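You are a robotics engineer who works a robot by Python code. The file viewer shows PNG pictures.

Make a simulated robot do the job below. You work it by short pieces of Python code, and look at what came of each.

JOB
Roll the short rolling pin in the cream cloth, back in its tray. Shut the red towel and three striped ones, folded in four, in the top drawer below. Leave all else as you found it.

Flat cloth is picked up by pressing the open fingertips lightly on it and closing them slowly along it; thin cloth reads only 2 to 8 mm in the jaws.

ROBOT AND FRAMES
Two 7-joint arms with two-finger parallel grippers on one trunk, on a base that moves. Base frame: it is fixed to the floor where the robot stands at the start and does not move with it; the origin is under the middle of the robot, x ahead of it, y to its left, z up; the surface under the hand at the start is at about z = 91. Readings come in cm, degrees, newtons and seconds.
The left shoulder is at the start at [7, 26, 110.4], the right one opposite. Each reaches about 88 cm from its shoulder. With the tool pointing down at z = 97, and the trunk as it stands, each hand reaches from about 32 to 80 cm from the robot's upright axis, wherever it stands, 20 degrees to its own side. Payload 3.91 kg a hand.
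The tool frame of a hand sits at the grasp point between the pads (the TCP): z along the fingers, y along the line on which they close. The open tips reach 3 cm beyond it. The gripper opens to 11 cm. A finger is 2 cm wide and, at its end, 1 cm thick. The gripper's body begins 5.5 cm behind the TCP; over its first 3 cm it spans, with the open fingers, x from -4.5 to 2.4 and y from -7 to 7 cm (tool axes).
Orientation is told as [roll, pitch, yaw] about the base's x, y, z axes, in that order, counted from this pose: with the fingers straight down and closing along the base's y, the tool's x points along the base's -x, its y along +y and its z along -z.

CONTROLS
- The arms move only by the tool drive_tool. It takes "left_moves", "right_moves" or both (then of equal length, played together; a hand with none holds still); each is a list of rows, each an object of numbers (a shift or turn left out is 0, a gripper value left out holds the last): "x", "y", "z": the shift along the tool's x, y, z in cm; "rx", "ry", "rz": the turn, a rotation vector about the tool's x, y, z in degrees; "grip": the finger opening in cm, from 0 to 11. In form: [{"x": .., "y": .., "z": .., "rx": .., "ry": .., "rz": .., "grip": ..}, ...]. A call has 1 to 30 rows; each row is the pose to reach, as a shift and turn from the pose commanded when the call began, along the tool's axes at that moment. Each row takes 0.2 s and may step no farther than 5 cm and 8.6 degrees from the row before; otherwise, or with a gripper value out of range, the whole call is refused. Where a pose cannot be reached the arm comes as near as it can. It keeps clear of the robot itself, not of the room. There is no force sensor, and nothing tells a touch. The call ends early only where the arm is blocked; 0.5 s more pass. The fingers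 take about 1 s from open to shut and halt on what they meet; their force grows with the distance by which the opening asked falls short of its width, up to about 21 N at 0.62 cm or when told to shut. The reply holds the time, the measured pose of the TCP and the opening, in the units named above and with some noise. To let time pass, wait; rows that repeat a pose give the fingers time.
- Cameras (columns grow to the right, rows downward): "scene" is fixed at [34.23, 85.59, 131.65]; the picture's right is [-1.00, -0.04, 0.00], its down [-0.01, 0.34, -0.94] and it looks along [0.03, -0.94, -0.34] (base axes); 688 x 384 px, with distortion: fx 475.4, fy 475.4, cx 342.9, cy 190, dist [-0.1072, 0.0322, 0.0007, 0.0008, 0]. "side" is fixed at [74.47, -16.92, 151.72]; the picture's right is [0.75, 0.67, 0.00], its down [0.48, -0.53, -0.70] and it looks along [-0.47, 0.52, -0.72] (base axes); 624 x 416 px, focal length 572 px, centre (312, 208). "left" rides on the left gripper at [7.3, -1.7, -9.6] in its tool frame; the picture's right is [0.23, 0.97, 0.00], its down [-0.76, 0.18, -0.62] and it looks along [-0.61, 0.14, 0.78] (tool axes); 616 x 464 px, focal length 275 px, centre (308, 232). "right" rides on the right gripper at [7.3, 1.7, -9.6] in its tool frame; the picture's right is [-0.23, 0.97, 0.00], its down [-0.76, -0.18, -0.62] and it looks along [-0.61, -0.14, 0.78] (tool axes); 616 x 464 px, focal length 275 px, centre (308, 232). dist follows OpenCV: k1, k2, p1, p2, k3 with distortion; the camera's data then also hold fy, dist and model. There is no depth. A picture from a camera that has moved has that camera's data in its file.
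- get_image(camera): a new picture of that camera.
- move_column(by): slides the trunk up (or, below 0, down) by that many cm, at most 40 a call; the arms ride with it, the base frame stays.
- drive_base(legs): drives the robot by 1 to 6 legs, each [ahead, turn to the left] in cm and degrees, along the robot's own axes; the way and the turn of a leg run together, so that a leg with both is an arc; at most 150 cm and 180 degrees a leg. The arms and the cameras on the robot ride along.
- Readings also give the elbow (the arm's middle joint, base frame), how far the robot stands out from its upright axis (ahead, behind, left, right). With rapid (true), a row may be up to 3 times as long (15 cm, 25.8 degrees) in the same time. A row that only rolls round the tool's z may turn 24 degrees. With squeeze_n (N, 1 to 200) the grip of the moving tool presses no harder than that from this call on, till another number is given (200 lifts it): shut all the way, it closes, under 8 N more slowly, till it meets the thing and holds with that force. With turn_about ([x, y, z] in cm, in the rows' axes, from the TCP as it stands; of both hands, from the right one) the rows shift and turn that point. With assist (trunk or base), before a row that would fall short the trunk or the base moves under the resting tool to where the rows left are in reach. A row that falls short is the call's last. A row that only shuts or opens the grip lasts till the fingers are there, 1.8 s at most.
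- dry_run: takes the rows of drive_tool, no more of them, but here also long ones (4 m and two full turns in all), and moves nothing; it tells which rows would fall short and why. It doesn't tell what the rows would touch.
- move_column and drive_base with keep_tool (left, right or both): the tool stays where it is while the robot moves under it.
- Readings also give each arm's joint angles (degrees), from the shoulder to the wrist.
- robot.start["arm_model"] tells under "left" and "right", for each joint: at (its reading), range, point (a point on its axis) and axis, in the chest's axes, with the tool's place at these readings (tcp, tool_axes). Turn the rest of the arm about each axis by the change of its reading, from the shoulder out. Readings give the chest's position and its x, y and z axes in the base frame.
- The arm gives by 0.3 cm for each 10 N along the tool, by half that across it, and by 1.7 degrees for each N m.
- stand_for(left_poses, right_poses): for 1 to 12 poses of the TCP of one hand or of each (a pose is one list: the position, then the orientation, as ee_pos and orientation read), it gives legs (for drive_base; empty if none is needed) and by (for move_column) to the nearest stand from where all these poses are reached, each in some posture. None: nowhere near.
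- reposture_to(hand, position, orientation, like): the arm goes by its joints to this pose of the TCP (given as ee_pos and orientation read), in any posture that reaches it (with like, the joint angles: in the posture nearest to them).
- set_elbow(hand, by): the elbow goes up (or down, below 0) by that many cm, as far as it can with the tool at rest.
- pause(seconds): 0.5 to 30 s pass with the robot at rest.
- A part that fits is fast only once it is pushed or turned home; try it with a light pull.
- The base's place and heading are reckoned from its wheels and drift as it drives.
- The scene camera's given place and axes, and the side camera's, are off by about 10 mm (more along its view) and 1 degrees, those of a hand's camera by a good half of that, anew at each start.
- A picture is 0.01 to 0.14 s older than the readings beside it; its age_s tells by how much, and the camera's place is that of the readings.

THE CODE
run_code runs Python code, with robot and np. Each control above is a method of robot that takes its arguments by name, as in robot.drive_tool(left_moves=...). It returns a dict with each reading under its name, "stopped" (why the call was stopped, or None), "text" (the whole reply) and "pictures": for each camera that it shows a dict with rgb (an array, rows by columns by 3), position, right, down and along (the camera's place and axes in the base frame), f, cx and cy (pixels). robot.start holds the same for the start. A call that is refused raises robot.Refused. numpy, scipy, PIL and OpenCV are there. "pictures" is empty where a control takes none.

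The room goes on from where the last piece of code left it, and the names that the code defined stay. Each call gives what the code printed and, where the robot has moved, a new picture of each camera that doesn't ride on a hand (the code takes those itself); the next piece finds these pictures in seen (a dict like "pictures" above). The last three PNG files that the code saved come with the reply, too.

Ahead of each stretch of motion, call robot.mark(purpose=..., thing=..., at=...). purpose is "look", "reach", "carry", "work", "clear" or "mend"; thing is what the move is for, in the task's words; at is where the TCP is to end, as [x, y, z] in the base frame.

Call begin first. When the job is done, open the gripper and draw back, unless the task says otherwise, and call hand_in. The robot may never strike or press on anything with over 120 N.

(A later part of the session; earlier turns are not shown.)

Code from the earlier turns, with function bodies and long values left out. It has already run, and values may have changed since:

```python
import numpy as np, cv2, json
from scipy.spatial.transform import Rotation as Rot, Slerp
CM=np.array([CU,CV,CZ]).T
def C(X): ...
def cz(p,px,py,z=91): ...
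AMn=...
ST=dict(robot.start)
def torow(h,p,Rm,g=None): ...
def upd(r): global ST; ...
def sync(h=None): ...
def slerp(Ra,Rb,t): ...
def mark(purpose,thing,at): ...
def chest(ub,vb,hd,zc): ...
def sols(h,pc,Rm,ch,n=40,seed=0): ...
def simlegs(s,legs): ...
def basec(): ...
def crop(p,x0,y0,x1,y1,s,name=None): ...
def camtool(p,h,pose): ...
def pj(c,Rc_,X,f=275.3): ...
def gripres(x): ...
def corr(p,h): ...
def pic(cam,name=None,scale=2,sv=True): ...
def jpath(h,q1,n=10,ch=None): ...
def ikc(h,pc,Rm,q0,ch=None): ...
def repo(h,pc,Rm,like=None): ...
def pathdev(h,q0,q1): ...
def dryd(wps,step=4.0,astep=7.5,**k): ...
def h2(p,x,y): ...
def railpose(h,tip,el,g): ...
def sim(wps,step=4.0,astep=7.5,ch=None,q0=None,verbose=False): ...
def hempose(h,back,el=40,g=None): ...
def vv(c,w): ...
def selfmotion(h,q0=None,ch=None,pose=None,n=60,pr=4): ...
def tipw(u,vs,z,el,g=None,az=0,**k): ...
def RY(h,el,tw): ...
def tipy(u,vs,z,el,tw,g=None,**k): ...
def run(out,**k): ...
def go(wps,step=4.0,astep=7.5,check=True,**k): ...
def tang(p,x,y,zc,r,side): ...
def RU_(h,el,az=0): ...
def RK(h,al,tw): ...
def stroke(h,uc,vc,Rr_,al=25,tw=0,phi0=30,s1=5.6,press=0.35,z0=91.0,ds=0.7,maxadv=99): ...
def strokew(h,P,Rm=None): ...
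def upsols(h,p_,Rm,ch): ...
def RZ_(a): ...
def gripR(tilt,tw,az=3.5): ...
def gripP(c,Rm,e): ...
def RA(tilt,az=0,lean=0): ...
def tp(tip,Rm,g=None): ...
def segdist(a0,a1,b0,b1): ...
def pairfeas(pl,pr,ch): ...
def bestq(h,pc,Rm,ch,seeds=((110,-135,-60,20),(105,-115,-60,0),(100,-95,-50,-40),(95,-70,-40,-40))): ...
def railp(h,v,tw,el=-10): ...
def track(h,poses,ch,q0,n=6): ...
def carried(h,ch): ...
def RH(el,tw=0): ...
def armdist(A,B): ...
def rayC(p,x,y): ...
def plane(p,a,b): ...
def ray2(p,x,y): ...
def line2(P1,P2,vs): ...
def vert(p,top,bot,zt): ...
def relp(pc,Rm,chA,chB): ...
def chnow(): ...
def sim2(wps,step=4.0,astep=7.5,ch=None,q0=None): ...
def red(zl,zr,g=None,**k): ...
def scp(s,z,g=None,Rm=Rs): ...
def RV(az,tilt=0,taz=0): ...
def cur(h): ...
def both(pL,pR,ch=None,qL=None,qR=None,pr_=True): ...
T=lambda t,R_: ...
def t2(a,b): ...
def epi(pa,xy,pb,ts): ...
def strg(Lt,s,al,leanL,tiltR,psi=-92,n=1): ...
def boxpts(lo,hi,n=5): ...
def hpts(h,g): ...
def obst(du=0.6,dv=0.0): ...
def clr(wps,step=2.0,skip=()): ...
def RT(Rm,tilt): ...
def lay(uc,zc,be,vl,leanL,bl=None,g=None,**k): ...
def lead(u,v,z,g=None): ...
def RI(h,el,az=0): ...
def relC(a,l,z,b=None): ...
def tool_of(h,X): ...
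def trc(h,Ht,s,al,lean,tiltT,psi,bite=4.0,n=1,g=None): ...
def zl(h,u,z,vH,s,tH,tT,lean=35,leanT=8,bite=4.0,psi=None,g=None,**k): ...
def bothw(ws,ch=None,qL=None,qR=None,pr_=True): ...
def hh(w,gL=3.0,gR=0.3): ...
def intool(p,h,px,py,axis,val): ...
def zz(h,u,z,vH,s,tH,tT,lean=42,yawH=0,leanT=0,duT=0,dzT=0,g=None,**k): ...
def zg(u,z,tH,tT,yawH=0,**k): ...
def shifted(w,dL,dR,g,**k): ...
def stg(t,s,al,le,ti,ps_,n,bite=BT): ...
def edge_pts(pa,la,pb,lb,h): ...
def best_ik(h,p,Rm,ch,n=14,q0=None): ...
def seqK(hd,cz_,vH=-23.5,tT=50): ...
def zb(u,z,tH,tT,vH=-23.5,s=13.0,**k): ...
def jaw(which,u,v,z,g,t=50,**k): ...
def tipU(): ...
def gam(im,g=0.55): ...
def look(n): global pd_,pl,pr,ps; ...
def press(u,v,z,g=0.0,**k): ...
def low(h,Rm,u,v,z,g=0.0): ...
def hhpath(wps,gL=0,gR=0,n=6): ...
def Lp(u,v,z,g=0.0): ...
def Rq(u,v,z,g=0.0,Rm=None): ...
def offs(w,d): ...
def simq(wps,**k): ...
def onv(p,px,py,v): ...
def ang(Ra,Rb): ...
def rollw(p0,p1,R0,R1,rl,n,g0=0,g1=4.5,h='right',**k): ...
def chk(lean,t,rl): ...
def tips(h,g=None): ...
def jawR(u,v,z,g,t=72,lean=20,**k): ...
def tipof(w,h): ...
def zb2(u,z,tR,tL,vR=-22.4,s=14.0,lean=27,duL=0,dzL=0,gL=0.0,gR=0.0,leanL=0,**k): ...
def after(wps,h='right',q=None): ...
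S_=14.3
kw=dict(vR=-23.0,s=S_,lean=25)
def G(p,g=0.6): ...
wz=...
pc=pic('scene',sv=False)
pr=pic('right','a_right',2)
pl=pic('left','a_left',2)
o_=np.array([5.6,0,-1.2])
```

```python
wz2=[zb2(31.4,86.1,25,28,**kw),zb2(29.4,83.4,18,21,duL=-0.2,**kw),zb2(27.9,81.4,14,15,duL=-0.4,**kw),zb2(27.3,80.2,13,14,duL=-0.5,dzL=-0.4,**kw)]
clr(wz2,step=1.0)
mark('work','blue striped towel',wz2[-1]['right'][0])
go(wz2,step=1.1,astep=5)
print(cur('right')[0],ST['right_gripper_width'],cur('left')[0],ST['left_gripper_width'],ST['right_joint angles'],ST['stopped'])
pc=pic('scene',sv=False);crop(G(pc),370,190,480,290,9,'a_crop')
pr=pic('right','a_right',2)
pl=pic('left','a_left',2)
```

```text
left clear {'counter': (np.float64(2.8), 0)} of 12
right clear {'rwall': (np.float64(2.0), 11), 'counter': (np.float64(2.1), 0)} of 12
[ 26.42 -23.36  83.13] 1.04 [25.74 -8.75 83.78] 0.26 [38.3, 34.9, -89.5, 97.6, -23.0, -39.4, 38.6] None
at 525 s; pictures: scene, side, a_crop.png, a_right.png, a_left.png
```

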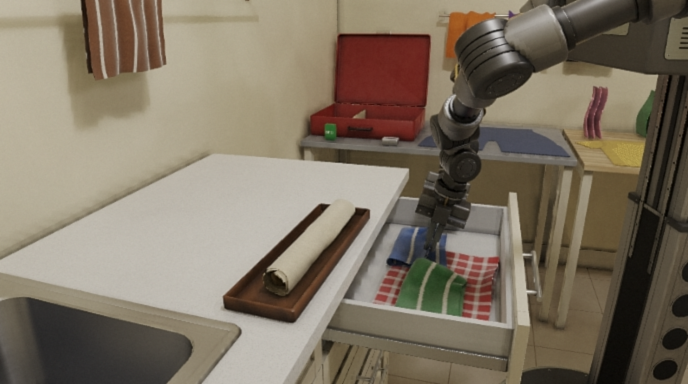

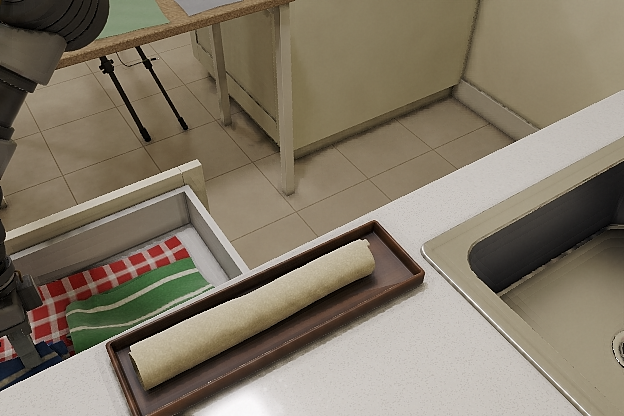

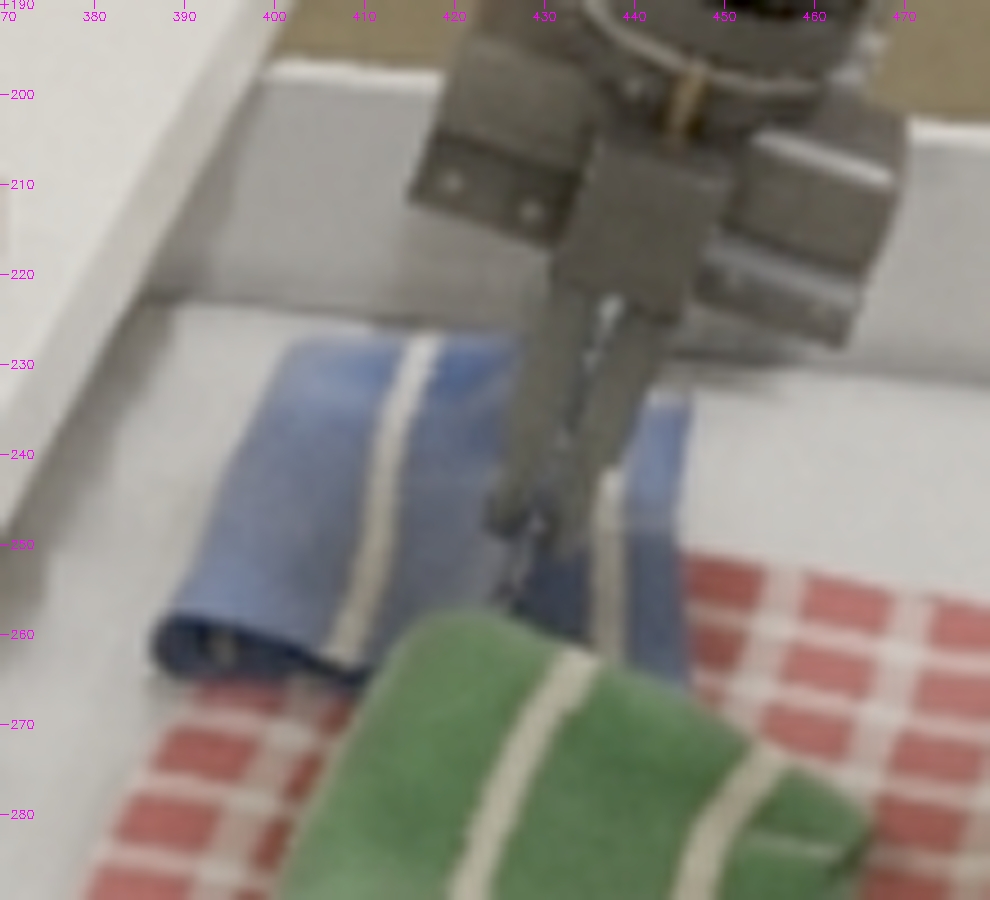

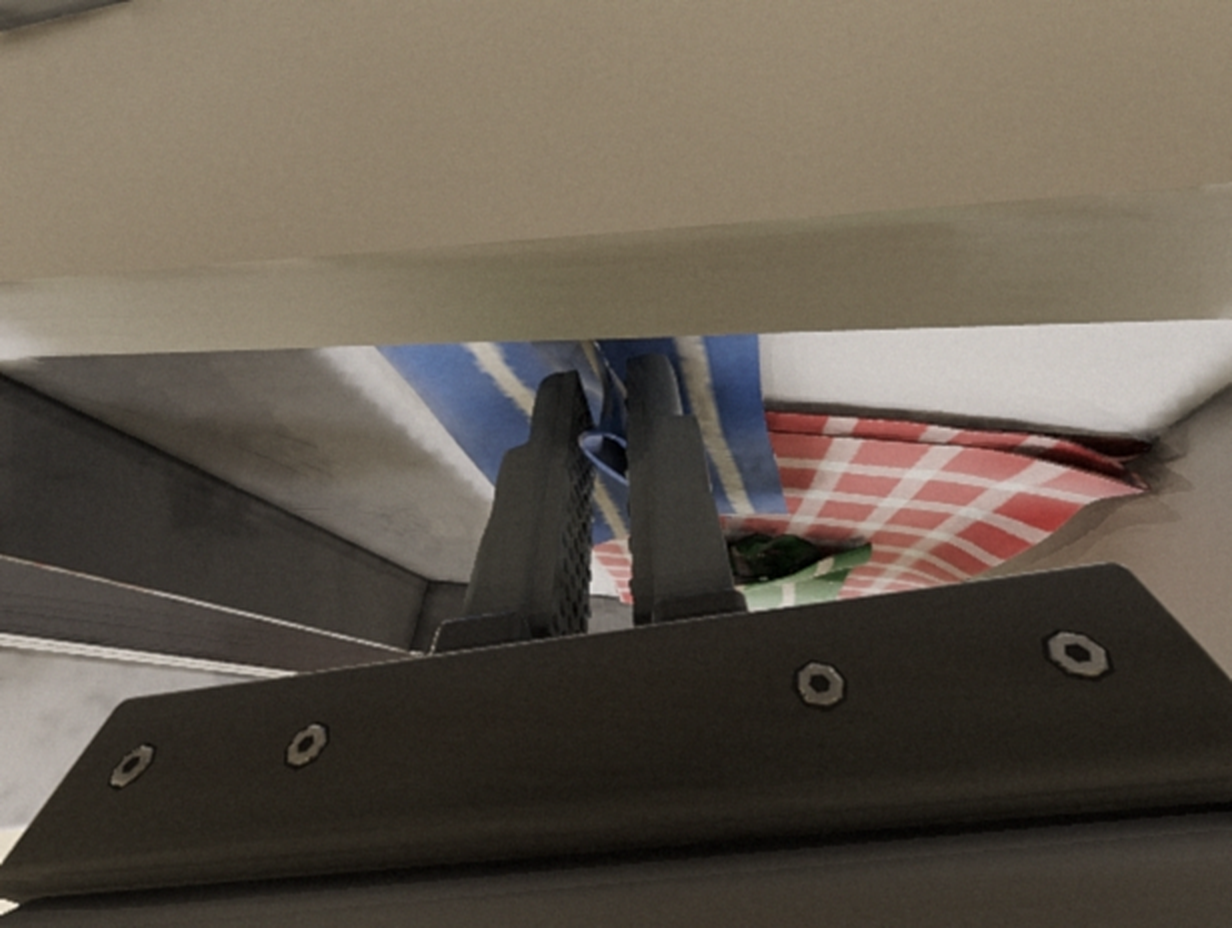

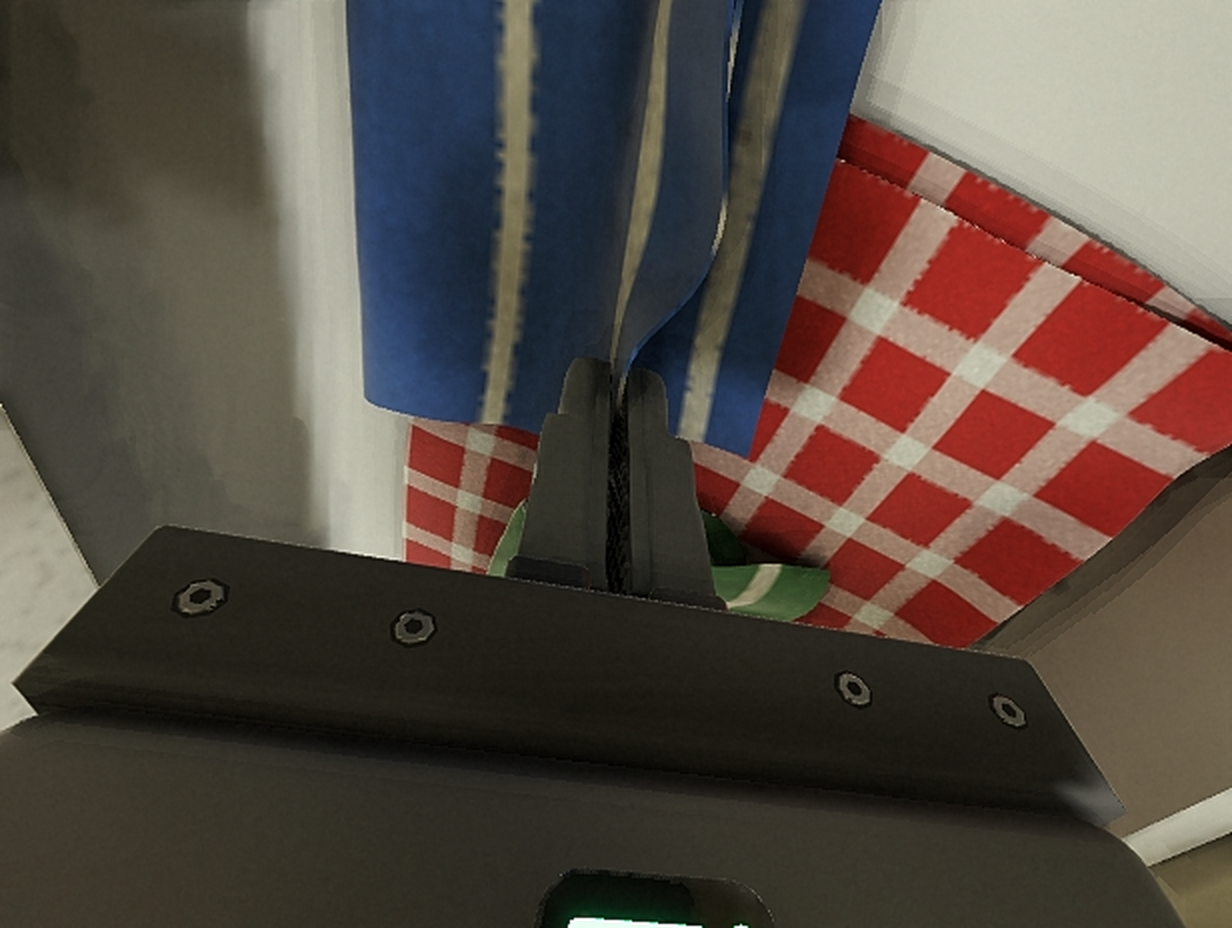

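```python
for px,py in [(247,208),(252,150),(258,80),(259,10)]: print('stripe4',cz(pl,px,py,78.7),cz(pl,px,py,79.3))
for px,py in [(183,198),(177,100),(173,10)]: print('fold',cz(pl,px,py,78.8))
print('stripe1',cz(pl,345,215,78.3),'corner',cz(pl,374,228,78.2))
print(onv(pc,417,227.5,-25)+o_,onv(pc,407,262,-6)+o_,onv(pc,401,228,-25)+o_,onv(pc,386,261,-6)+o_,onv(pc,446,234,-25)+o_)
```

```text
stripe4 [30.58 -5.   78.7 ] [30.36 -5.45 79.3 ]
stripe4 [30.71 -9.19 78.7 ] [30.49 -9.47 79.3 ]
stripe4 [ 30.83 -12.96  78.7 ] [ 30.6  -13.09  79.3 ]
stripe4 [ 31.16 -15.75  78.7 ] [ 30.91 -15.77  79.3 ]
fold [35.36 -4.01 78.8 ]
fold [ 35.44 -10.66  78.8 ]
fold [ 35.41 -14.77  78.8 ]
stripe1 [24.15 -6.81 78.3 ] corner [22.1  -6.54 78.2 ]
[ 31.87 -25.    78.09] [31.09 -6.   77.62] [ 36.19 -25.    77.37] [36.06 -6.   77.09] [ 24.1  -25.    77.24]
at 525 s; pictures: none, as the robot has not moved
```

```python
kw2=dict(vR=-23.0,s=S_,lean=25)
wr=[zb2(26.3,80.4,9,9,duL=-0.6,dzL=-0.4,gL=3.0,gR=3.4,n=4,**kw2),zb2(24.8,83.4,6,5,duL=-0.6,dzL=-0.4,gL=3.6,gR=3.8,n=4,**kw2),
    zb2(23,96,0,0,vR=-24.5,s=17,lean=22,gL=4.2,gR=4.2)]
print(np.array(hhpath(wr,4,4)));clr(wr,step=1.0)
mark('clear','blue striped towel',wr[-1]['right'][0])
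go(wr,step=3.5,astep=6)
print(cur('right')[0],ST['right_gripper_width'],cur('left')[0],ST['left_gripper_width'],ST['right_joint angles'],ST['left_joint angles'],ST['stopped'])
pc=pic('scene',sv=False);crop(G(pc),370,200,480,300,9,'a_crop')
pr=pic('right','a_right',2)
pl=pic('left','a_left',2)
```

```text
[3.5 3.5 3.9]
left clear {} of 22
right clear {'rwall': (np.float64(2.1), 0), 'counter': (np.float64(3.4), 0)} of 22
[ 22.67 -24.87  98.94] 4.18 [ 22.83  -7.61 100.13] 4.22 [56.9, 37.3, -84.1, 124.2, -67.6, -32.5, 89.9] [85.5, 1.9, -113.8, 99.8, -67.1, -8.7, -99.6] None
at 528 s; pictures: scene, side, a_crop.png, a_right.png, a_left.png
```

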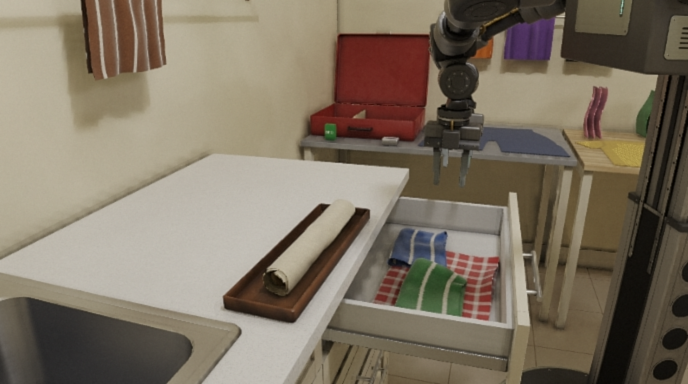

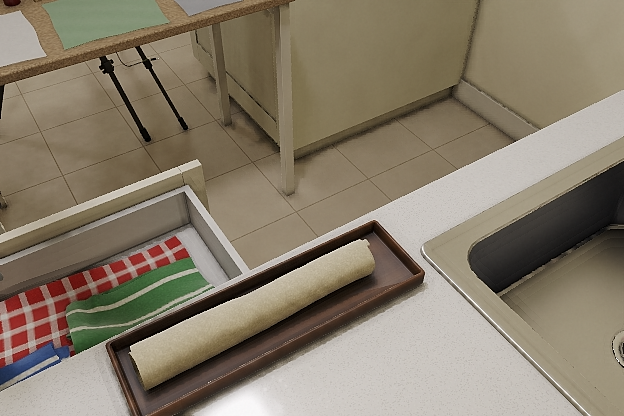

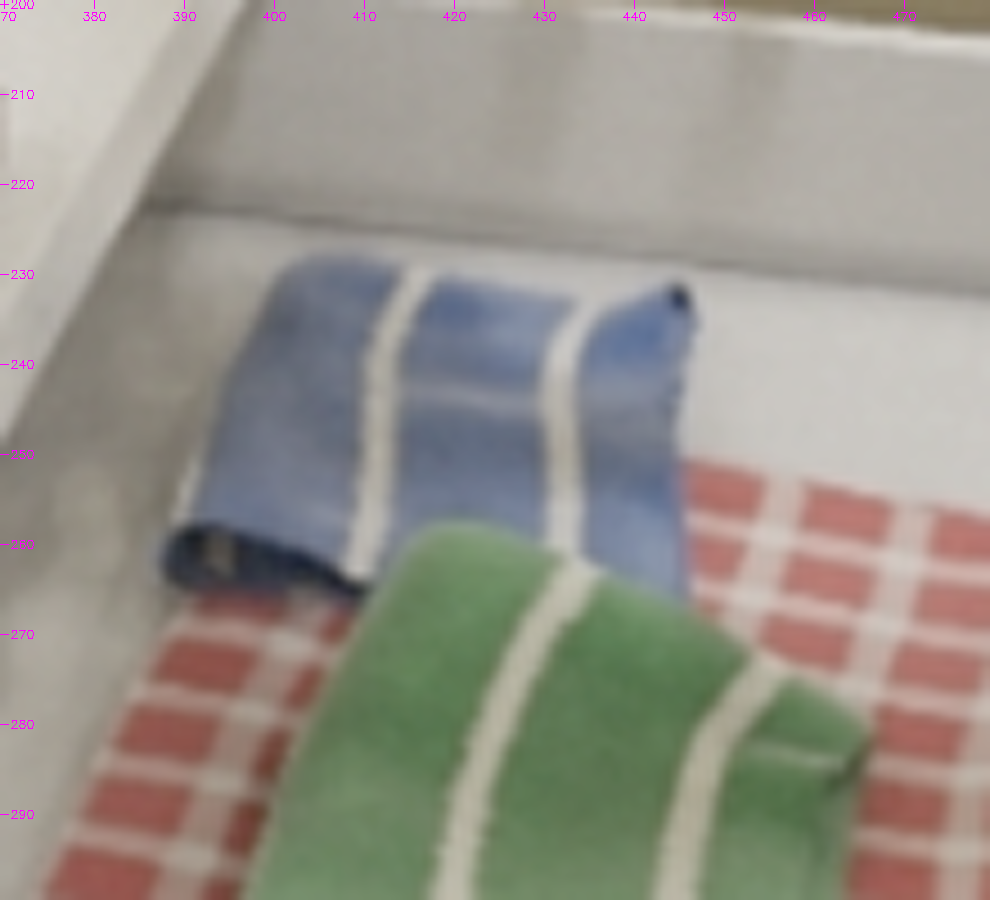

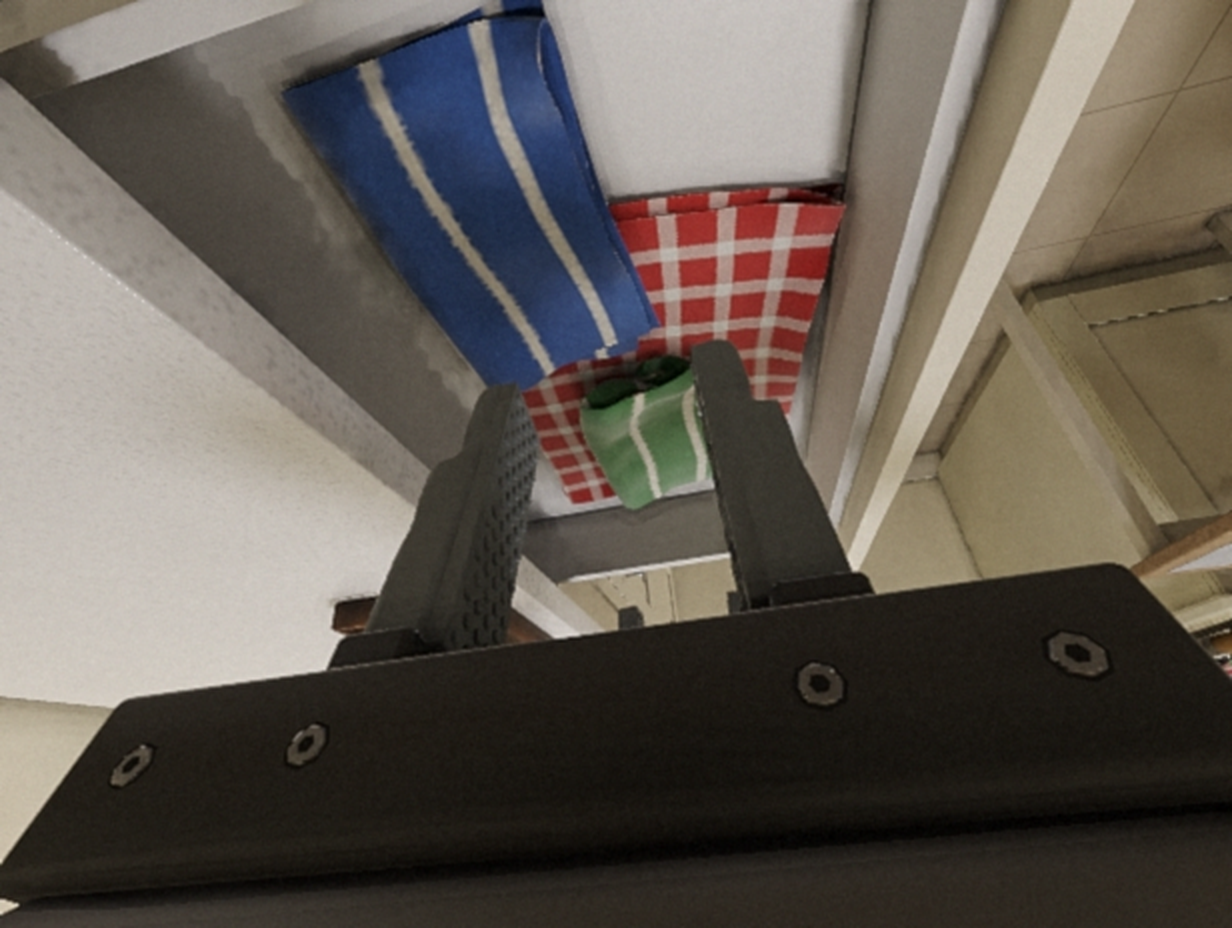

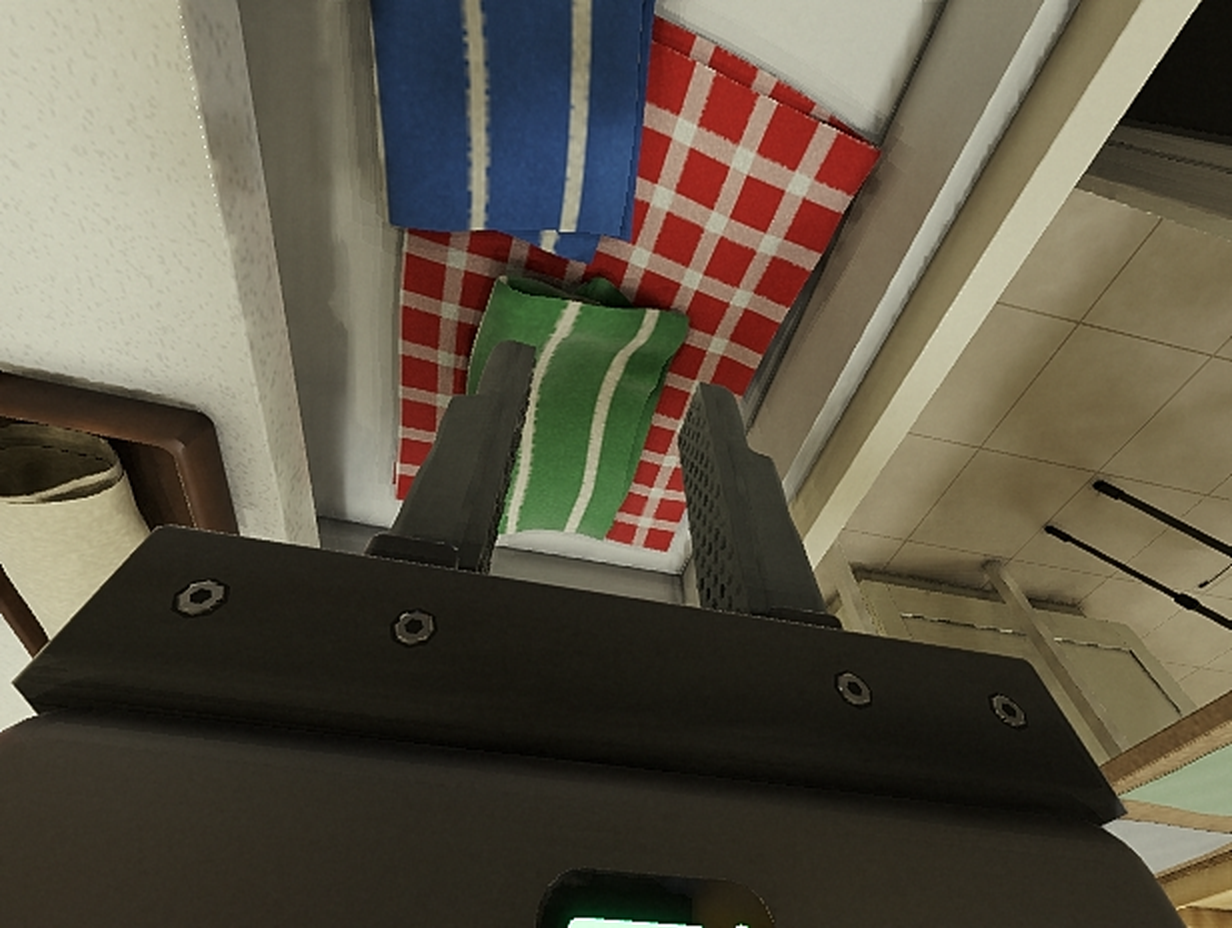

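```python
print(basec(),ST['stands out'],ST['chest position'],ST['trunk travel left (down, up)'])
print(RI('left',-39).T@CM, RI('right',-39).T@CM)
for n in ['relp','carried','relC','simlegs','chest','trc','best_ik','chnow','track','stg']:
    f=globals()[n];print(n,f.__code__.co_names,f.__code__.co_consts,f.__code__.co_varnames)
print(chnow())
```

```text
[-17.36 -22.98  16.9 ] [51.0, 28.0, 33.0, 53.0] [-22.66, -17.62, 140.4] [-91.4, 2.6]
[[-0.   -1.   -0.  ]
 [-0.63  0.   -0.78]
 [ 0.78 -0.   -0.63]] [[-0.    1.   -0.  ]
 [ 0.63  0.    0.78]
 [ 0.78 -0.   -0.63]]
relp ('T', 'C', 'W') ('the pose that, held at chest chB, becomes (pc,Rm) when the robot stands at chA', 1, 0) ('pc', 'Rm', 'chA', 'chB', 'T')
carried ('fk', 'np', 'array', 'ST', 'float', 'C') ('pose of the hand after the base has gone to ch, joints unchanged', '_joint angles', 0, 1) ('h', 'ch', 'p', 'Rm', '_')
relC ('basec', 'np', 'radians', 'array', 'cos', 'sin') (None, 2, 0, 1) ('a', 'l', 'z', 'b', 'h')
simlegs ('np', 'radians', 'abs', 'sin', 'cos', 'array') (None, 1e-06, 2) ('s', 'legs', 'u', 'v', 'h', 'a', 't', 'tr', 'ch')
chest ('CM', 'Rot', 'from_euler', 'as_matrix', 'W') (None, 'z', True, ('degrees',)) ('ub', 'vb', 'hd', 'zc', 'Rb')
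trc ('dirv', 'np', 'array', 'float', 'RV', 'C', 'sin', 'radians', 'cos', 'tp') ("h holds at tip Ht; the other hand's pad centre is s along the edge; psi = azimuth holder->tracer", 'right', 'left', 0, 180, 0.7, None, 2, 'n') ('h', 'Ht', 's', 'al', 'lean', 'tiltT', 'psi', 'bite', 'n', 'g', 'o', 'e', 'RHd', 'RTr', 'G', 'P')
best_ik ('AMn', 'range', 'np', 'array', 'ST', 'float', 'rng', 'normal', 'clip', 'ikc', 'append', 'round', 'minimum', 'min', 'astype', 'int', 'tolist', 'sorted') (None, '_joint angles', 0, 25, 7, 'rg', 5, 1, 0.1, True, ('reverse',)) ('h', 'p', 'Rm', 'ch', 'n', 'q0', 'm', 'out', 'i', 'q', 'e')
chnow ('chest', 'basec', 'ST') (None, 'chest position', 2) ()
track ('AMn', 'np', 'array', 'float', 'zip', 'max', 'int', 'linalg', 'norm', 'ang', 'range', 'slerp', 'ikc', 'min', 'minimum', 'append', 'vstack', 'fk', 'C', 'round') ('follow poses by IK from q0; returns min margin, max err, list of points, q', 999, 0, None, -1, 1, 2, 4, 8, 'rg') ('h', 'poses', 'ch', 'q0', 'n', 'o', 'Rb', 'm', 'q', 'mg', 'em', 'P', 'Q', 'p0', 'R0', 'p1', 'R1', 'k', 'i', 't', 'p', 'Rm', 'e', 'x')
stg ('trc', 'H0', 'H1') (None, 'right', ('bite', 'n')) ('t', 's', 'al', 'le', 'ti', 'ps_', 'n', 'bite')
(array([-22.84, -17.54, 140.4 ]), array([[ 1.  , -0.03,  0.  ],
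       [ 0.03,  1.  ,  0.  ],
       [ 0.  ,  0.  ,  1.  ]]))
at 528 s; pictures: none, as the robot has not moved
```

```python
pc=pic('scene',sv=False);crop(G(pc),60,0,280,100,5,'a_crop')
Rr_L=RI('left',-39);dL=Rr_L[:,2]@CM
tipR=np.array([91.5,-6.5,140.0])+1.7*dL
for turn in (-10,-17,-22,-27,-32):
    b_=simlegs(basec(),[[21.5,turn]]);ch=chest(*b_,140.4)
    print(turn,np.round(b_,1))
    for nm,t_ in (('grip',tipR),('pre',tipR-16*dL)):
        S=sols('left',tp(t_,Rr_L)[0],Rr_L,ch,n=25)
        print('   ',nm,[(np.round(s[0]).astype(int).tolist(),round(s[2])) for s in S[:3]])
```

```text
-10 [  3.6 -18.5   6.9]
    grip []
    pre [([118, -3, -85, 42, -73, -15, -144], 11), ([117, -3, -81, 41, -74, -19, -146], 10), ([87, -15, -5, 58, -41, -95, 139], 8)]
-17 [  3.8 -19.8  -0.1]
    grip [([89, -3, -23, 30, -29, -65, 136], 20), ([85, -6, -14, 37, -7, -71, 112], 17), ([85, -7, -13, 37, -6, -71, 110], 16)]
    pre [([80, -7, -11, 75, -4, -105, 107], 10), ([81, -5, -22, 73, 28, -105, 84], 10), ([81, -5, -22, 74, 28, -105, 85], 10)]
-22 [  3.9 -20.8  -5.1]
    grip [([85, 6, -21, 43, -42, -71, 147], 25), ([79, 1, -11, 51, -11, -79, 114], 24), ([78, 0, -10, 51, -4, -79, 106], 23)]
    pre [([78, -1, -9, 82, -3, -110, 105], 5), ([80, 3, -23, 81, 29, -110, 85], 5), ([82, 5, -29, 79, 43, -112, 75], 3)]
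-27 [  3.9 -21.7 -10.1]
    grip [([75, 7, -7, 61, -17, -85, 117], 30), ([74, 5, -7, 62, 0, -85, 101], 28), ([74, 3, -8, 61, 16, -85, 86], 26)]
    pre [([76, 5, -7, 89, 0, -114, 101], 1), ([148, -20, 146, 87, 29, 12, -63], 1), ([78, 11, -22, 87, 28, -115, 85], 0)]
-32 [  3.9 -22.6 -15.1]
    grip [([73, 8, -8, 66, 39, -88, 65], 27), ([72, 9, -8, 67, 32, -89, 72], 26), ([72, 13, 0, 68, -24, -89, 119], 26)]
    pre [([147, -20, 135, 92, 36, 8, -63], 3), ([128, 36, -97, 84, -84, -16, -121], 0), ([128, 36, -97, 84, -84, -16, -121], 0)]
at 528 s; pictures: a_crop.png
```

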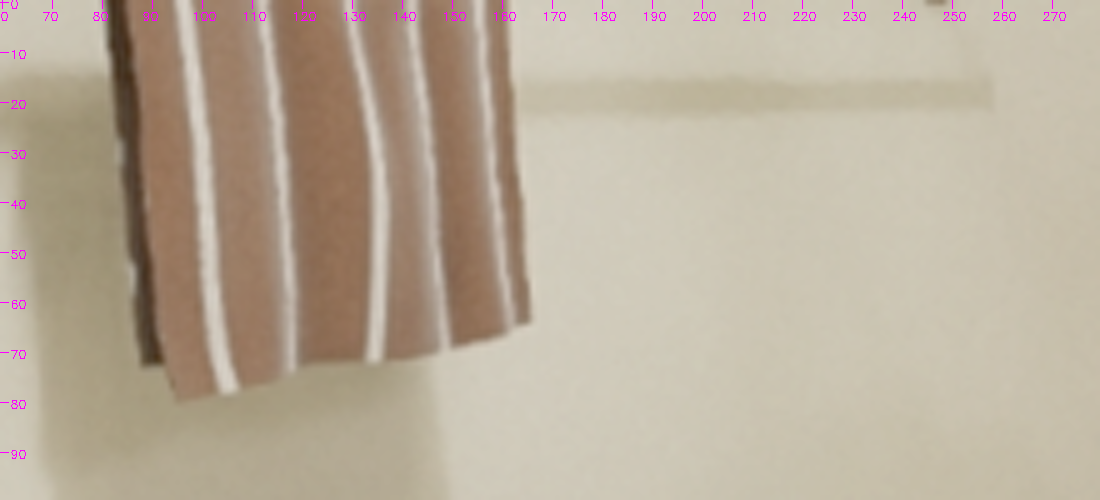

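```python
qL=np.array(ST['left_joint angles'],float);qR=np.array(ST['right_joint angles'],float)
def follow(h,poses,ch,q0,pr_=True):
    q=np.array(q0,float);rg=AMn[h]['rg'] if isinstance(AMn,dict) and h in AMn else None
    P=poses[0];out=[]
    for Q in poses[1:]:
        n=int(max(np.linalg.norm(np.array(Q[0])-P[0])/2,ang(P[1],Q[1])/4))+1;em=0;mg=999
        for t in np.linspace(0,1,n+1)[1:]:
            q,e=ikc(h,np.array(P[0])*(1-t)+np.array(Q[0])*t,slerp(P[1],Q[1],t),q,ch)
            em=max(em,e);mg=min(mg,np.minimum(q-rg[:,0],rg[:,1]-q).min())
        if pr_: print('    ',np.round(Q[0],1),np.round(q).astype(int),'err %.1f mg %d'%(em,mg))
        out.append((q.copy(),em,mg));P=Q
    return out
for turn in (-14,-17,-20,-23):
    b_=simlegs(basec(),[[21.7,turn]]);ch=chest(*b_,140.4)
    print(turn,np.round(b_,1))
    P0=carried('left',ch)
    poses=[P0,(np.array([58,-8,118.]),RI('left',-70)),(np.array([68,-7,140.]),RI('left',-48)),tp(tipR-14.5*dL,Rr_L),tp(tipR,Rr_L),tp(tipR-4*dL,Rr_L),(np.array([79,-6.5,147.]),RI('left',-42)),(np.array([67,-6.5,143.]),RI('left',-58)),(np.array([56,-8,134.]),RI('left',-72))]
    follow('left',poses,ch,qL)
```

```text
-14 [  4.  -19.3   2.9]
     [ 58.  -8. 118.] [ 105   13 -106  106  -73   -9  -90] err 0.0 mg 10
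     [ 68.  -7. 140.] [ 123   13 -102   92  -75   -9 -104] err 0.0 mg 8
     [ 79.2  -6.5 149.9] [ 125    4 -107   56  -65   -2 -129] err 0.0 mg 10
     [ 90.5  -6.5 140.8] [ 108  -15 -147   14  -26   39 -106] err 8.6 mg 0
     [ 87.4  -6.5 143.3] [ 116   -9 -133   29  -46   18 -126] err 0.0 mg 1
     [ 79.   -6.5 147. ] [ 129    2 -122   61  -55    7 -118] err 0.0 mg 17
     [ 67.   -6.5 143. ] [ 134    9 -115   85  -67   14 -107] err 0.0 mg 17
     [ 56.  -8. 134.] [ 130   12 -109  107  -69   16  -89] err 0.0 mg 14
-17 [  4.  -19.8  -0.1]
     [ 58.  -8. 118.] [ 106   17 -107  110  -74  -10  -87] err 0.0 mg 9
     [ 68.  -7. 140.] [ 124   18 -102   96  -76   -9 -102] err 0.0 mg 7
     [ 79.2  -6.5 149.9] [ 126   10 -106   62  -66   -5 -127] err 0.0 mg 8
     [ 90.5  -6.5 140.8] [ 108  -10 -137   14  -45   24 -132] err 0.0 mg 9
     [ 87.4  -6.5 143.3] [ 112    1 -100   32  -60   -7 -148] err 0.0 mg 16
     [ 79.   -6.5 147. ] [ 118   11  -92   60  -75  -14 -133] err 0.0 mg 9
     [ 67.   -6.5 143. ] [ 125   16  -97   85  -84    3 -111] err 0.0 mg 0
     [ 56.  -8. 134.] [122  18 -96 109 -84  12 -89] err 0.0 mg 0
-20 [  4.1 -20.4  -3.1]
     [ 58.  -8. 118.] [ 106   21 -108  114  -75  -11  -85] err 0.0 mg 9
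     [ 68.  -7. 140.] [ 125   22 -103  100  -78  -10 -100] err 0.0 mg 5
     [ 79.2  -6.5 149.9] [ 127   15 -106   67  -68   -7 -125] err 0.0 mg 7
     [ 90.5  -6.5 140.8] [ 111    2 -116   29  -53    4 -142] err 0.0 mg 17
     [ 87.4  -6.5 143.3] [ 116    8 -111   45  -57   -3 -137] err 0.0 mg 26
     [ 79.   -6.5 147. ] [ 124   16 -105   68  -70   -7 -124] err 0.0 mg 14
     [ 67.   -6.5 143. ] [ 127   21  -99   90  -84    4 -108] err 0.0 mg 0
     [ 56.  -8. 134.] [123  23 -98 113 -84  12 -87] err 0.0 mg 0
-23 [  4.1 -20.9  -6.1]
     [ 58.  -8. 118.] [ 107   26 -109  118  -75  -12  -83] err 0.0 mg 8
     [ 68.  -7. 140.] [ 126   27 -104  104  -80  -10  -98] err 0.0 mg 4
     [ 79.2  -6.5 149.9] [ 128   20 -106   72  -70   -8 -123] err 0.0 mg 5
     [ 90.5  -6.5 140.8] [ 113   10 -113   41  -54   -2 -139] err 0.0 mg 15
     [ 87.4  -6.5 143.3] [ 117   14 -111   53  -59   -7 -134] err 0.0 mg 25
     [ 79.   -6.5 147. ] [ 125   21 -106   73  -71   -8 -122] err 0.0 mg 12
     [ 67.   -6.5 143. ] [ 129   25 -102   95  -84    4 -106] err 0.0 mg 0
     [ 56.  -8. 134.] [ 125   27 -100  117  -83   13  -85] err 0.0 mg 0
at 528 s; pictures: none, as the robot has not moved
```

```python
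bB=basec();hd=bB[2];chB=chnow()
Ht=relC(44,10,117);psi0=hd-101
parkR=(relC(43,-5,114.6),RV(hd+79,78,hd+79))
print(Ht,parkR[0])
T0=trc('left',Ht,2.9,0,0,80,psi0,bite=4.2,g=4.5)
print({k:(np.round(v[0],1) if k!='n' else v) for k,v in T0.items()})
print('tracer dir',T0['right'][1].T@CM,'park',parkR[1].T@CM)
H0=Ht;H1=np.array([20.5,-5.5,110.])
seq=[(4.5,14,3,70),(6.8,34,12,53),(9.5,54,22,37),(11.8,62,27,29),(14,70,32,22)]
TS=[trc('left',H0+(H1-H0)*(i+1)/5,*s_,psi0+(-95-psi0)*(i+1)/5,bite=4.2) for i,s_ in enumerate(seq)]
ZS=[zz('left',u,z,-6.5,13.7,a,b,yawH=y) for u,z,a,b,y in [(18.5,101.5,0,0,0),(24.5,96,6,6,3),(28.5,92,15,18,7),(29.3,88.5,20,25,10),(26.5,86.3,20,25,8),(23.8,83.6,17,20,3),(21.4,80.7,13,14,0)]]
print('left');oL=follow('left',[cur('left')]+[w_['left'] for w_ in [T0]+TS+ZS],chB,qL)
Rz=lambda a:Rot.from_rotvec([0,0,np.radians(a)]).as_matrix()
rwR=rollw(cur('right')[0],parkR[0],cur('right')[1],parkR[1],-180,4,4.2,4.5)
print('right');oR=follow('right',[cur('right')]+[w_['right'] for w_ in rwR+[T0]+TS+ZS],chB,qR)
print([hh(w_,0.3,0.3)[0] for w_ in [T0]+TS+ZS])
```

```text
[ 21.83  -0.62 117.  ] [ 25.23 -15.26 114.6 ]
{'left': array([ 21.8,  -0.6, 120. ]), 'right': array([ 21.9,  -1.5, 115. ]), 'n': 1}
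tracer dir [[-0.02  0.17  0.98]
 [ 0.99  0.1   0.  ]
 [-0.1   0.98 -0.17]] park [[-0.02  0.21  0.98]
 [ 0.99  0.1   0.  ]
 [-0.1   0.97 -0.21]]
left
     [ 21.8  -0.6 120. ] [ 108   16 -101  117  -77   12  -90] err 0.0 mg 7
     [ 21.6  -1.4 118.6] [ 105   17 -101  118  -74   10  -92] err 0.0 mg 9
     [ 21.3  -1.9 117.1] [ 101   22 -100  119  -68    8  -97] err 0.0 mg 11
     [ 21.   -2.4 115.6] [  95   28  -98  119  -62    8 -105] err 0.0 mg 17
     [ 20.8  -3.2 114.1] [  92   30  -98  118  -58    8 -111] err 0.0 mg 24
     [ 20.6  -3.9 112.5] [  88   31  -98  116  -54    9 -117] err 0.0 mg 27
     [ 18.5  -5.  103.2] [  72   35 -100  112  -41    3 -128] err 0.0 mg 28
     [24.2 -5.  97.7] [  67   31 -101   98  -34    3 -138] err 0.0 mg 34
     [27.9 -5.  93.6] [  61   29 -101   90  -24    0 -148] err 0.0 mg 24
     [28.5 -5.  90. ] [  55   28 -101   85  -15   -1 -154] err 0.0 mg 18
     [25.7 -5.  87.8] [  53   29 -103   85  -14   -1 -157] err 0.0 mg 14
     [23.2 -5.  85.2] [  52   27 -106   83  -16    2 -159] err 0.0 mg 12
     [21.  -5.  82.4] [  51   26 -108   78  -18    6 -160] err 0.0 mg 12
right
     [ 23.3 -22.5 102.9] [ 54  43 -79 126 -53 -27  32] err 0.0 mg 17
     [ 24.  -20.1 106.8] [ 50  47 -75 126 -40 -19 -23] err 0.0 mg 16
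     [ 24.6 -17.7 110.7] [ 47  48 -72 125 -28 -10 -75] err 0.0 mg 17
     [ 25.2 -15.3 114.6] [  44   47  -71  122  -17    0 -125] err 0.0 mg 19
     [ 21.9  -1.5 115. ] [  46   25  -74  113  -16  -12 -126] err 0.0 mg 22
     [ 21.7  -3.5 112.2] [  49   27  -76  116  -22  -21 -121] err 0.0 mg 27
     [ 21.4  -6.9 109.8] [  58   27  -80  121  -40  -31 -102] err 0.0 mg 22
     [ 20.9 -11.5 108.6] [ 69  24 -86 126 -59 -32 -78] err 0.0 mg 18
     [ 20.2 -15.  107.3] [ 72  23 -90 129 -68 -32 -65] err 0.0 mg 15
     [ 19.4 -18.6 106.6] [ 76  22 -94 133 -74 -30 -54] err 0.0 mg 9
     [ 18.5 -20.2 104.5] [  81    9 -101  124  -84  -14  -48] err 0.0 mg 0
     [ 24.2 -20.2  99. ] [  77   11 -106  111  -80  -24  -63] err 0.0 mg 0
     [ 27.6 -20.2  94.9] [  73    9 -112  105  -79  -38  -64] err 0.0 mg 3
     [ 28.  -20.2  91.2] [  69    6 -117   99  -77  -48  -63] err 0.0 mg 6
     [ 25.2 -20.2  89. ] [  66    4 -118   98  -77  -51  -60] err 0.0 mg 6
     [ 22.8 -20.2  86.4] [  63    4 -118   96  -72  -49  -66] err 0.0 mg 9
     [ 20.7 -20.2  83.6] [  60    5 -118   93  -65  -45  -74] err 0.0 mg 15
[np.float64(1.0), np.float64(1.6), np.float64(2.1), np.float64(3.4), np.float64(4.9), np.float64(6.6), np.float64(3.3), np.float64(3.3), np.float64(3.2), np.float64(3.2), np.float64(3.2), np.float64(3.3), np.float64(3.3)]
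at 528 s; pictures: none, as the robot has not moved
```

```python
legA=[21.5,-22];bA=simlegs(basec(),[legA]);chA=chest(*bA,140.4)
def toNow(P): 
    r=relp(P[0],P[1],chA,chnow());return (np.array(r[0]),r[1])
LP=[(np.array([52,-10,111.]),RI('left',-78,-12)),(np.array([61,-8,125.]),RI('left',-63,-6)),(np.array([70,-7,140.]),RI('left',-49,-2)),tp(tipR-15*dL,Rr_L)[:2]]
LPn=[toNow(P) for P in LP]
print([np.round(P[0],1) for P in LPn], np.round(carried('left',chA)[0],1), carried('left',chA)[1].T@CM)
wT=[{'left':(P[0],P[1],4.5),'right':r_['right']} for P,r_ in zip(LPn,rwR)]
print(np.array(hhpath(wT,4.5,4.5)));clr(wT);print(simq(wT));print(dryd(wT,step=4.8,astep=8.4))
```

```text
[array([ 23.2,   5. , 111. ]), array([ 30.8,  10.3, 125. ]), array([ 38.8,  14.6, 140. ]), array([ 46.8,  18.3, 150.3])] [ 46.7 -21.5 100.1] [[-0.37 -0.93 -0.  ]
 [-0.93  0.37 -0.01]
 [ 0.01 -0.   -1.  ]]
[ 7.5 16.7 27.  36.1]
left clear {} of 34
right clear {} of 34
left n 28 err 0.0 margin 8 minz elb 137 w5 128 end [ 128   19 -106   71  -70   -8 -123] elb [  7.  22. 162.]
right n 28 err 0.0 margin 17 minz elb 121 w5 120 end [  44   47  -71  122  -17    0 -125] elb [ 24. -64. 121.]
arm dist [19, 20, 22, 24, 25, 27, 29, 30, 30, 31, 33, 34, 35, 36, 37, 39, 40, 41, 43, 44, 46, 47, 48, 49, 50, 51, 52, 53]

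(24, 'right hand would fall short: row 24 (row 24: joint 5, 7 at its end (1 is at the shoulder); short by 0.3 cm and 68.0 degrees; another posture of the arm reaches the last pose; with assist the robot looks for a place from which the rows are in reach)')
at 528 s; pictures: scene, side
```

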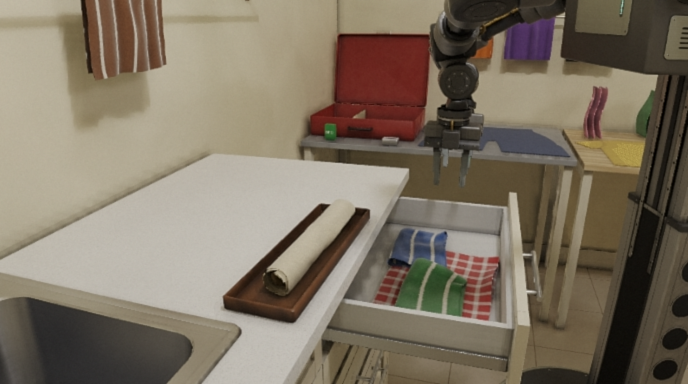

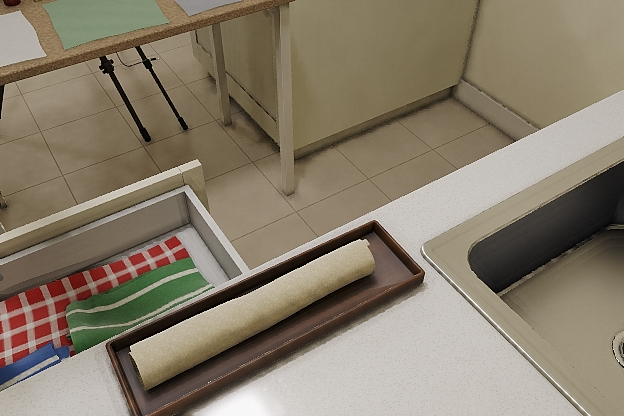

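```python
if 'torow0' not in globals(): torow0=torow
LASTRV={}
def torow(h,p,Rm,g=None):
    r=torow0(h,p,Rm,g);v=np.array([r.get('rx',0),r.get('ry',0),r.get('rz',0)],float);n=np.linalg.norm(v)
    l=LASTRV.get(h)
    if n>110 and l is not None and np.linalg.norm(l)>100 and v@l<0:
        v=v*(n-360)/n;r['rx'],r['ry'],r['rz']=[float(x) for x in v]
    LASTRV[h]=v
    return r
print(dryd(wT,step=4.8,astep=8.4))
```

```text
(24, 'every row is in reach')
at 528 s; pictures: scene, side
```

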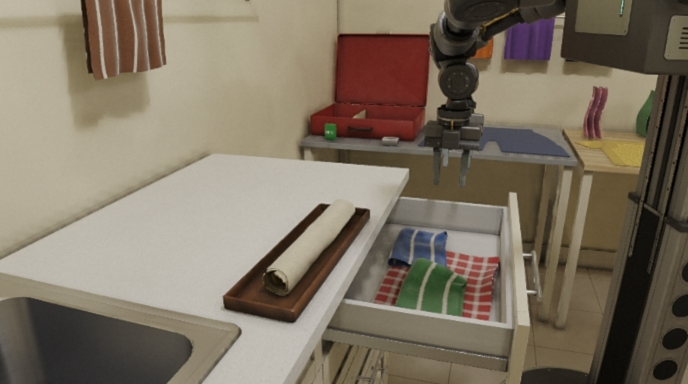

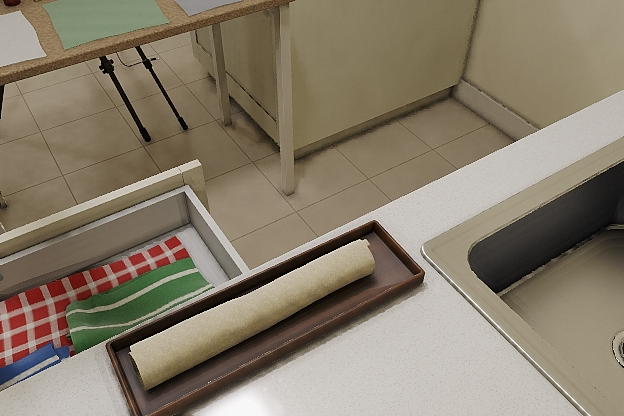

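```python
print('table leg foot',cz(pc,560,327,0),cz(pc,540,320,0))
lf=cz(pc,560,327,0)
print('table top edge',onv(pc,575,160,lf[1]),onv(pc,305,146,lf[1]),'toolbox lid',onv(pc,425,35,lf[1]-30))
```

```text
table leg foot [ -31.36 -109.56    0.  ] [ -22.64 -112.89    0.  ]
table top edge [ -24.98 -109.56   79.49] [  92.4  -109.56   75.77] toolbox lid [  43.05 -139.56  125.8 ]
at 528 s; pictures: none, as the robot has not moved
```

```python
mark('reach','brown striped towel',tp(tipR,Rr_L)[0])
go(wT,step=4.8,astep=8.3)
print(ST['stopped'],ST['left_joint angles'],ST['right_joint angles'])
if ST['stopped'] is None and np.linalg.norm(cur('left')[0]-LPn[-1][0])<1.5 and ang(cur('right')[1],parkR[1])<3:
    r=robot.drive_base(legs=[legA]);upd(r);sync()
    print(r['stopped'],basec())
print(cur('left')[0],cur('left')[1].T@CM,cur('right')[0])
pl=pic('left','a_left',2)
```

```text
None [131.6, 18.1, -113.4, 73.6, -65.7, -3.6, -119.6] [43.9, 46.7, -70.5, 122.9, -17.4, -0.6, -124.8]
None [  4.78 -21.11  -4.7 ]
[ 79.06  -6.04 150.46] [[ 0.01 -1.    0.  ]
 [-0.63 -0.   -0.78]
 [ 0.78  0.01 -0.63]] [ 46.61 -29.33 114.72]
at 536 s; pictures: scene, side, a_left.png
```

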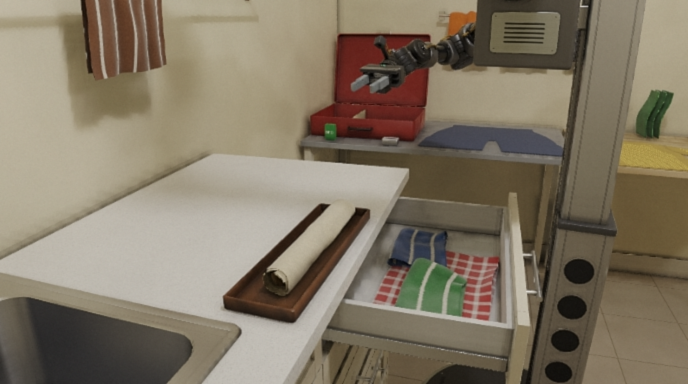

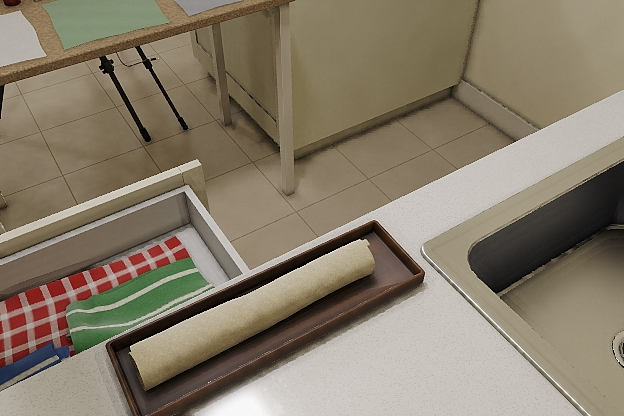

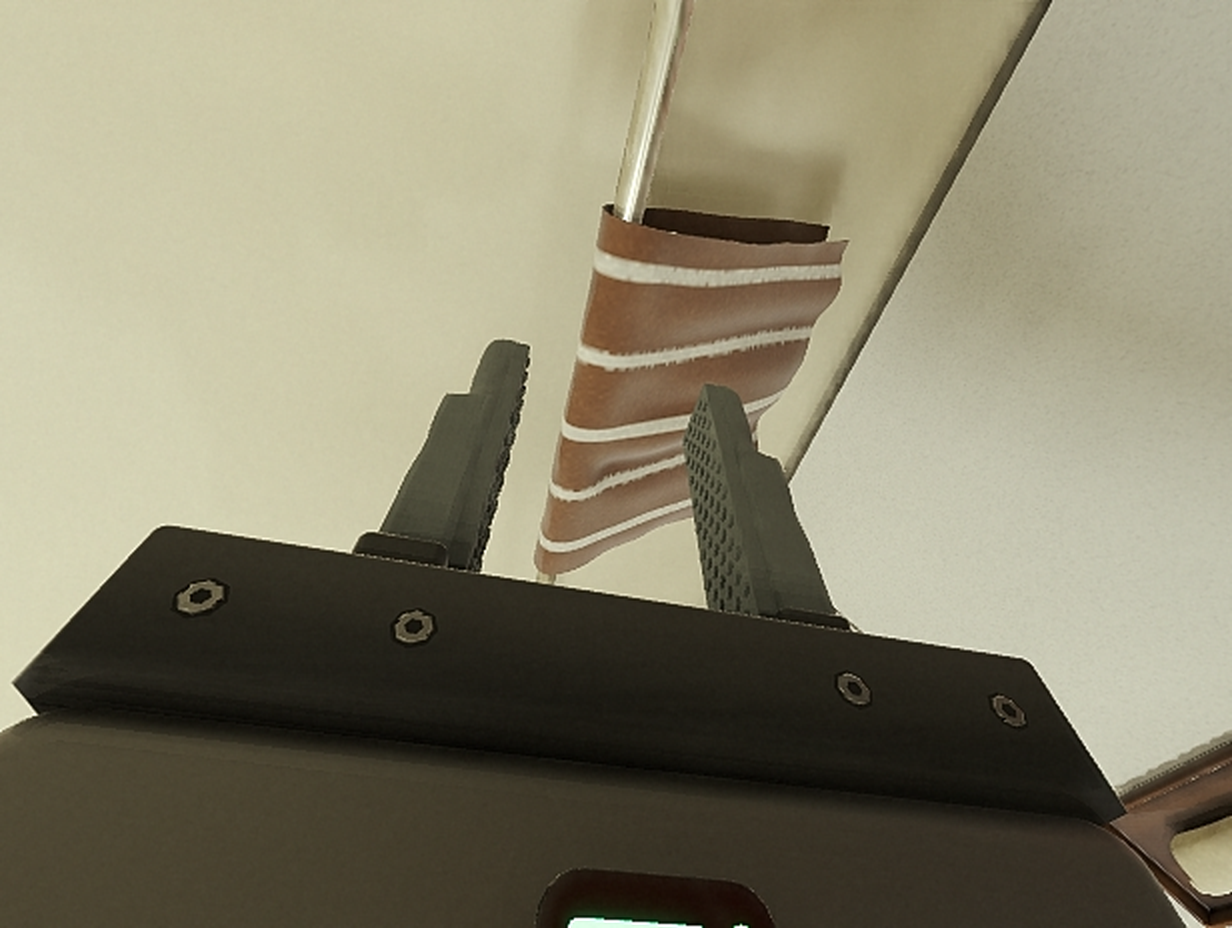

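```python
crop(pl,280,60,440,160,8,'a_left')
for px,py in [(334,5),(324.5,55),(314.5,106),(272.5,289)]: print('rail',cz(pl,px,py,140))
```

```text
rail [ 92.12 -14.25 140.  ]
rail [ 91.87 -11.09 140.  ]
rail [ 91.6   -7.23 140.  ]
rail [ 91.13  17.92 140.  ]
at 536 s; pictures: a_left.png
```

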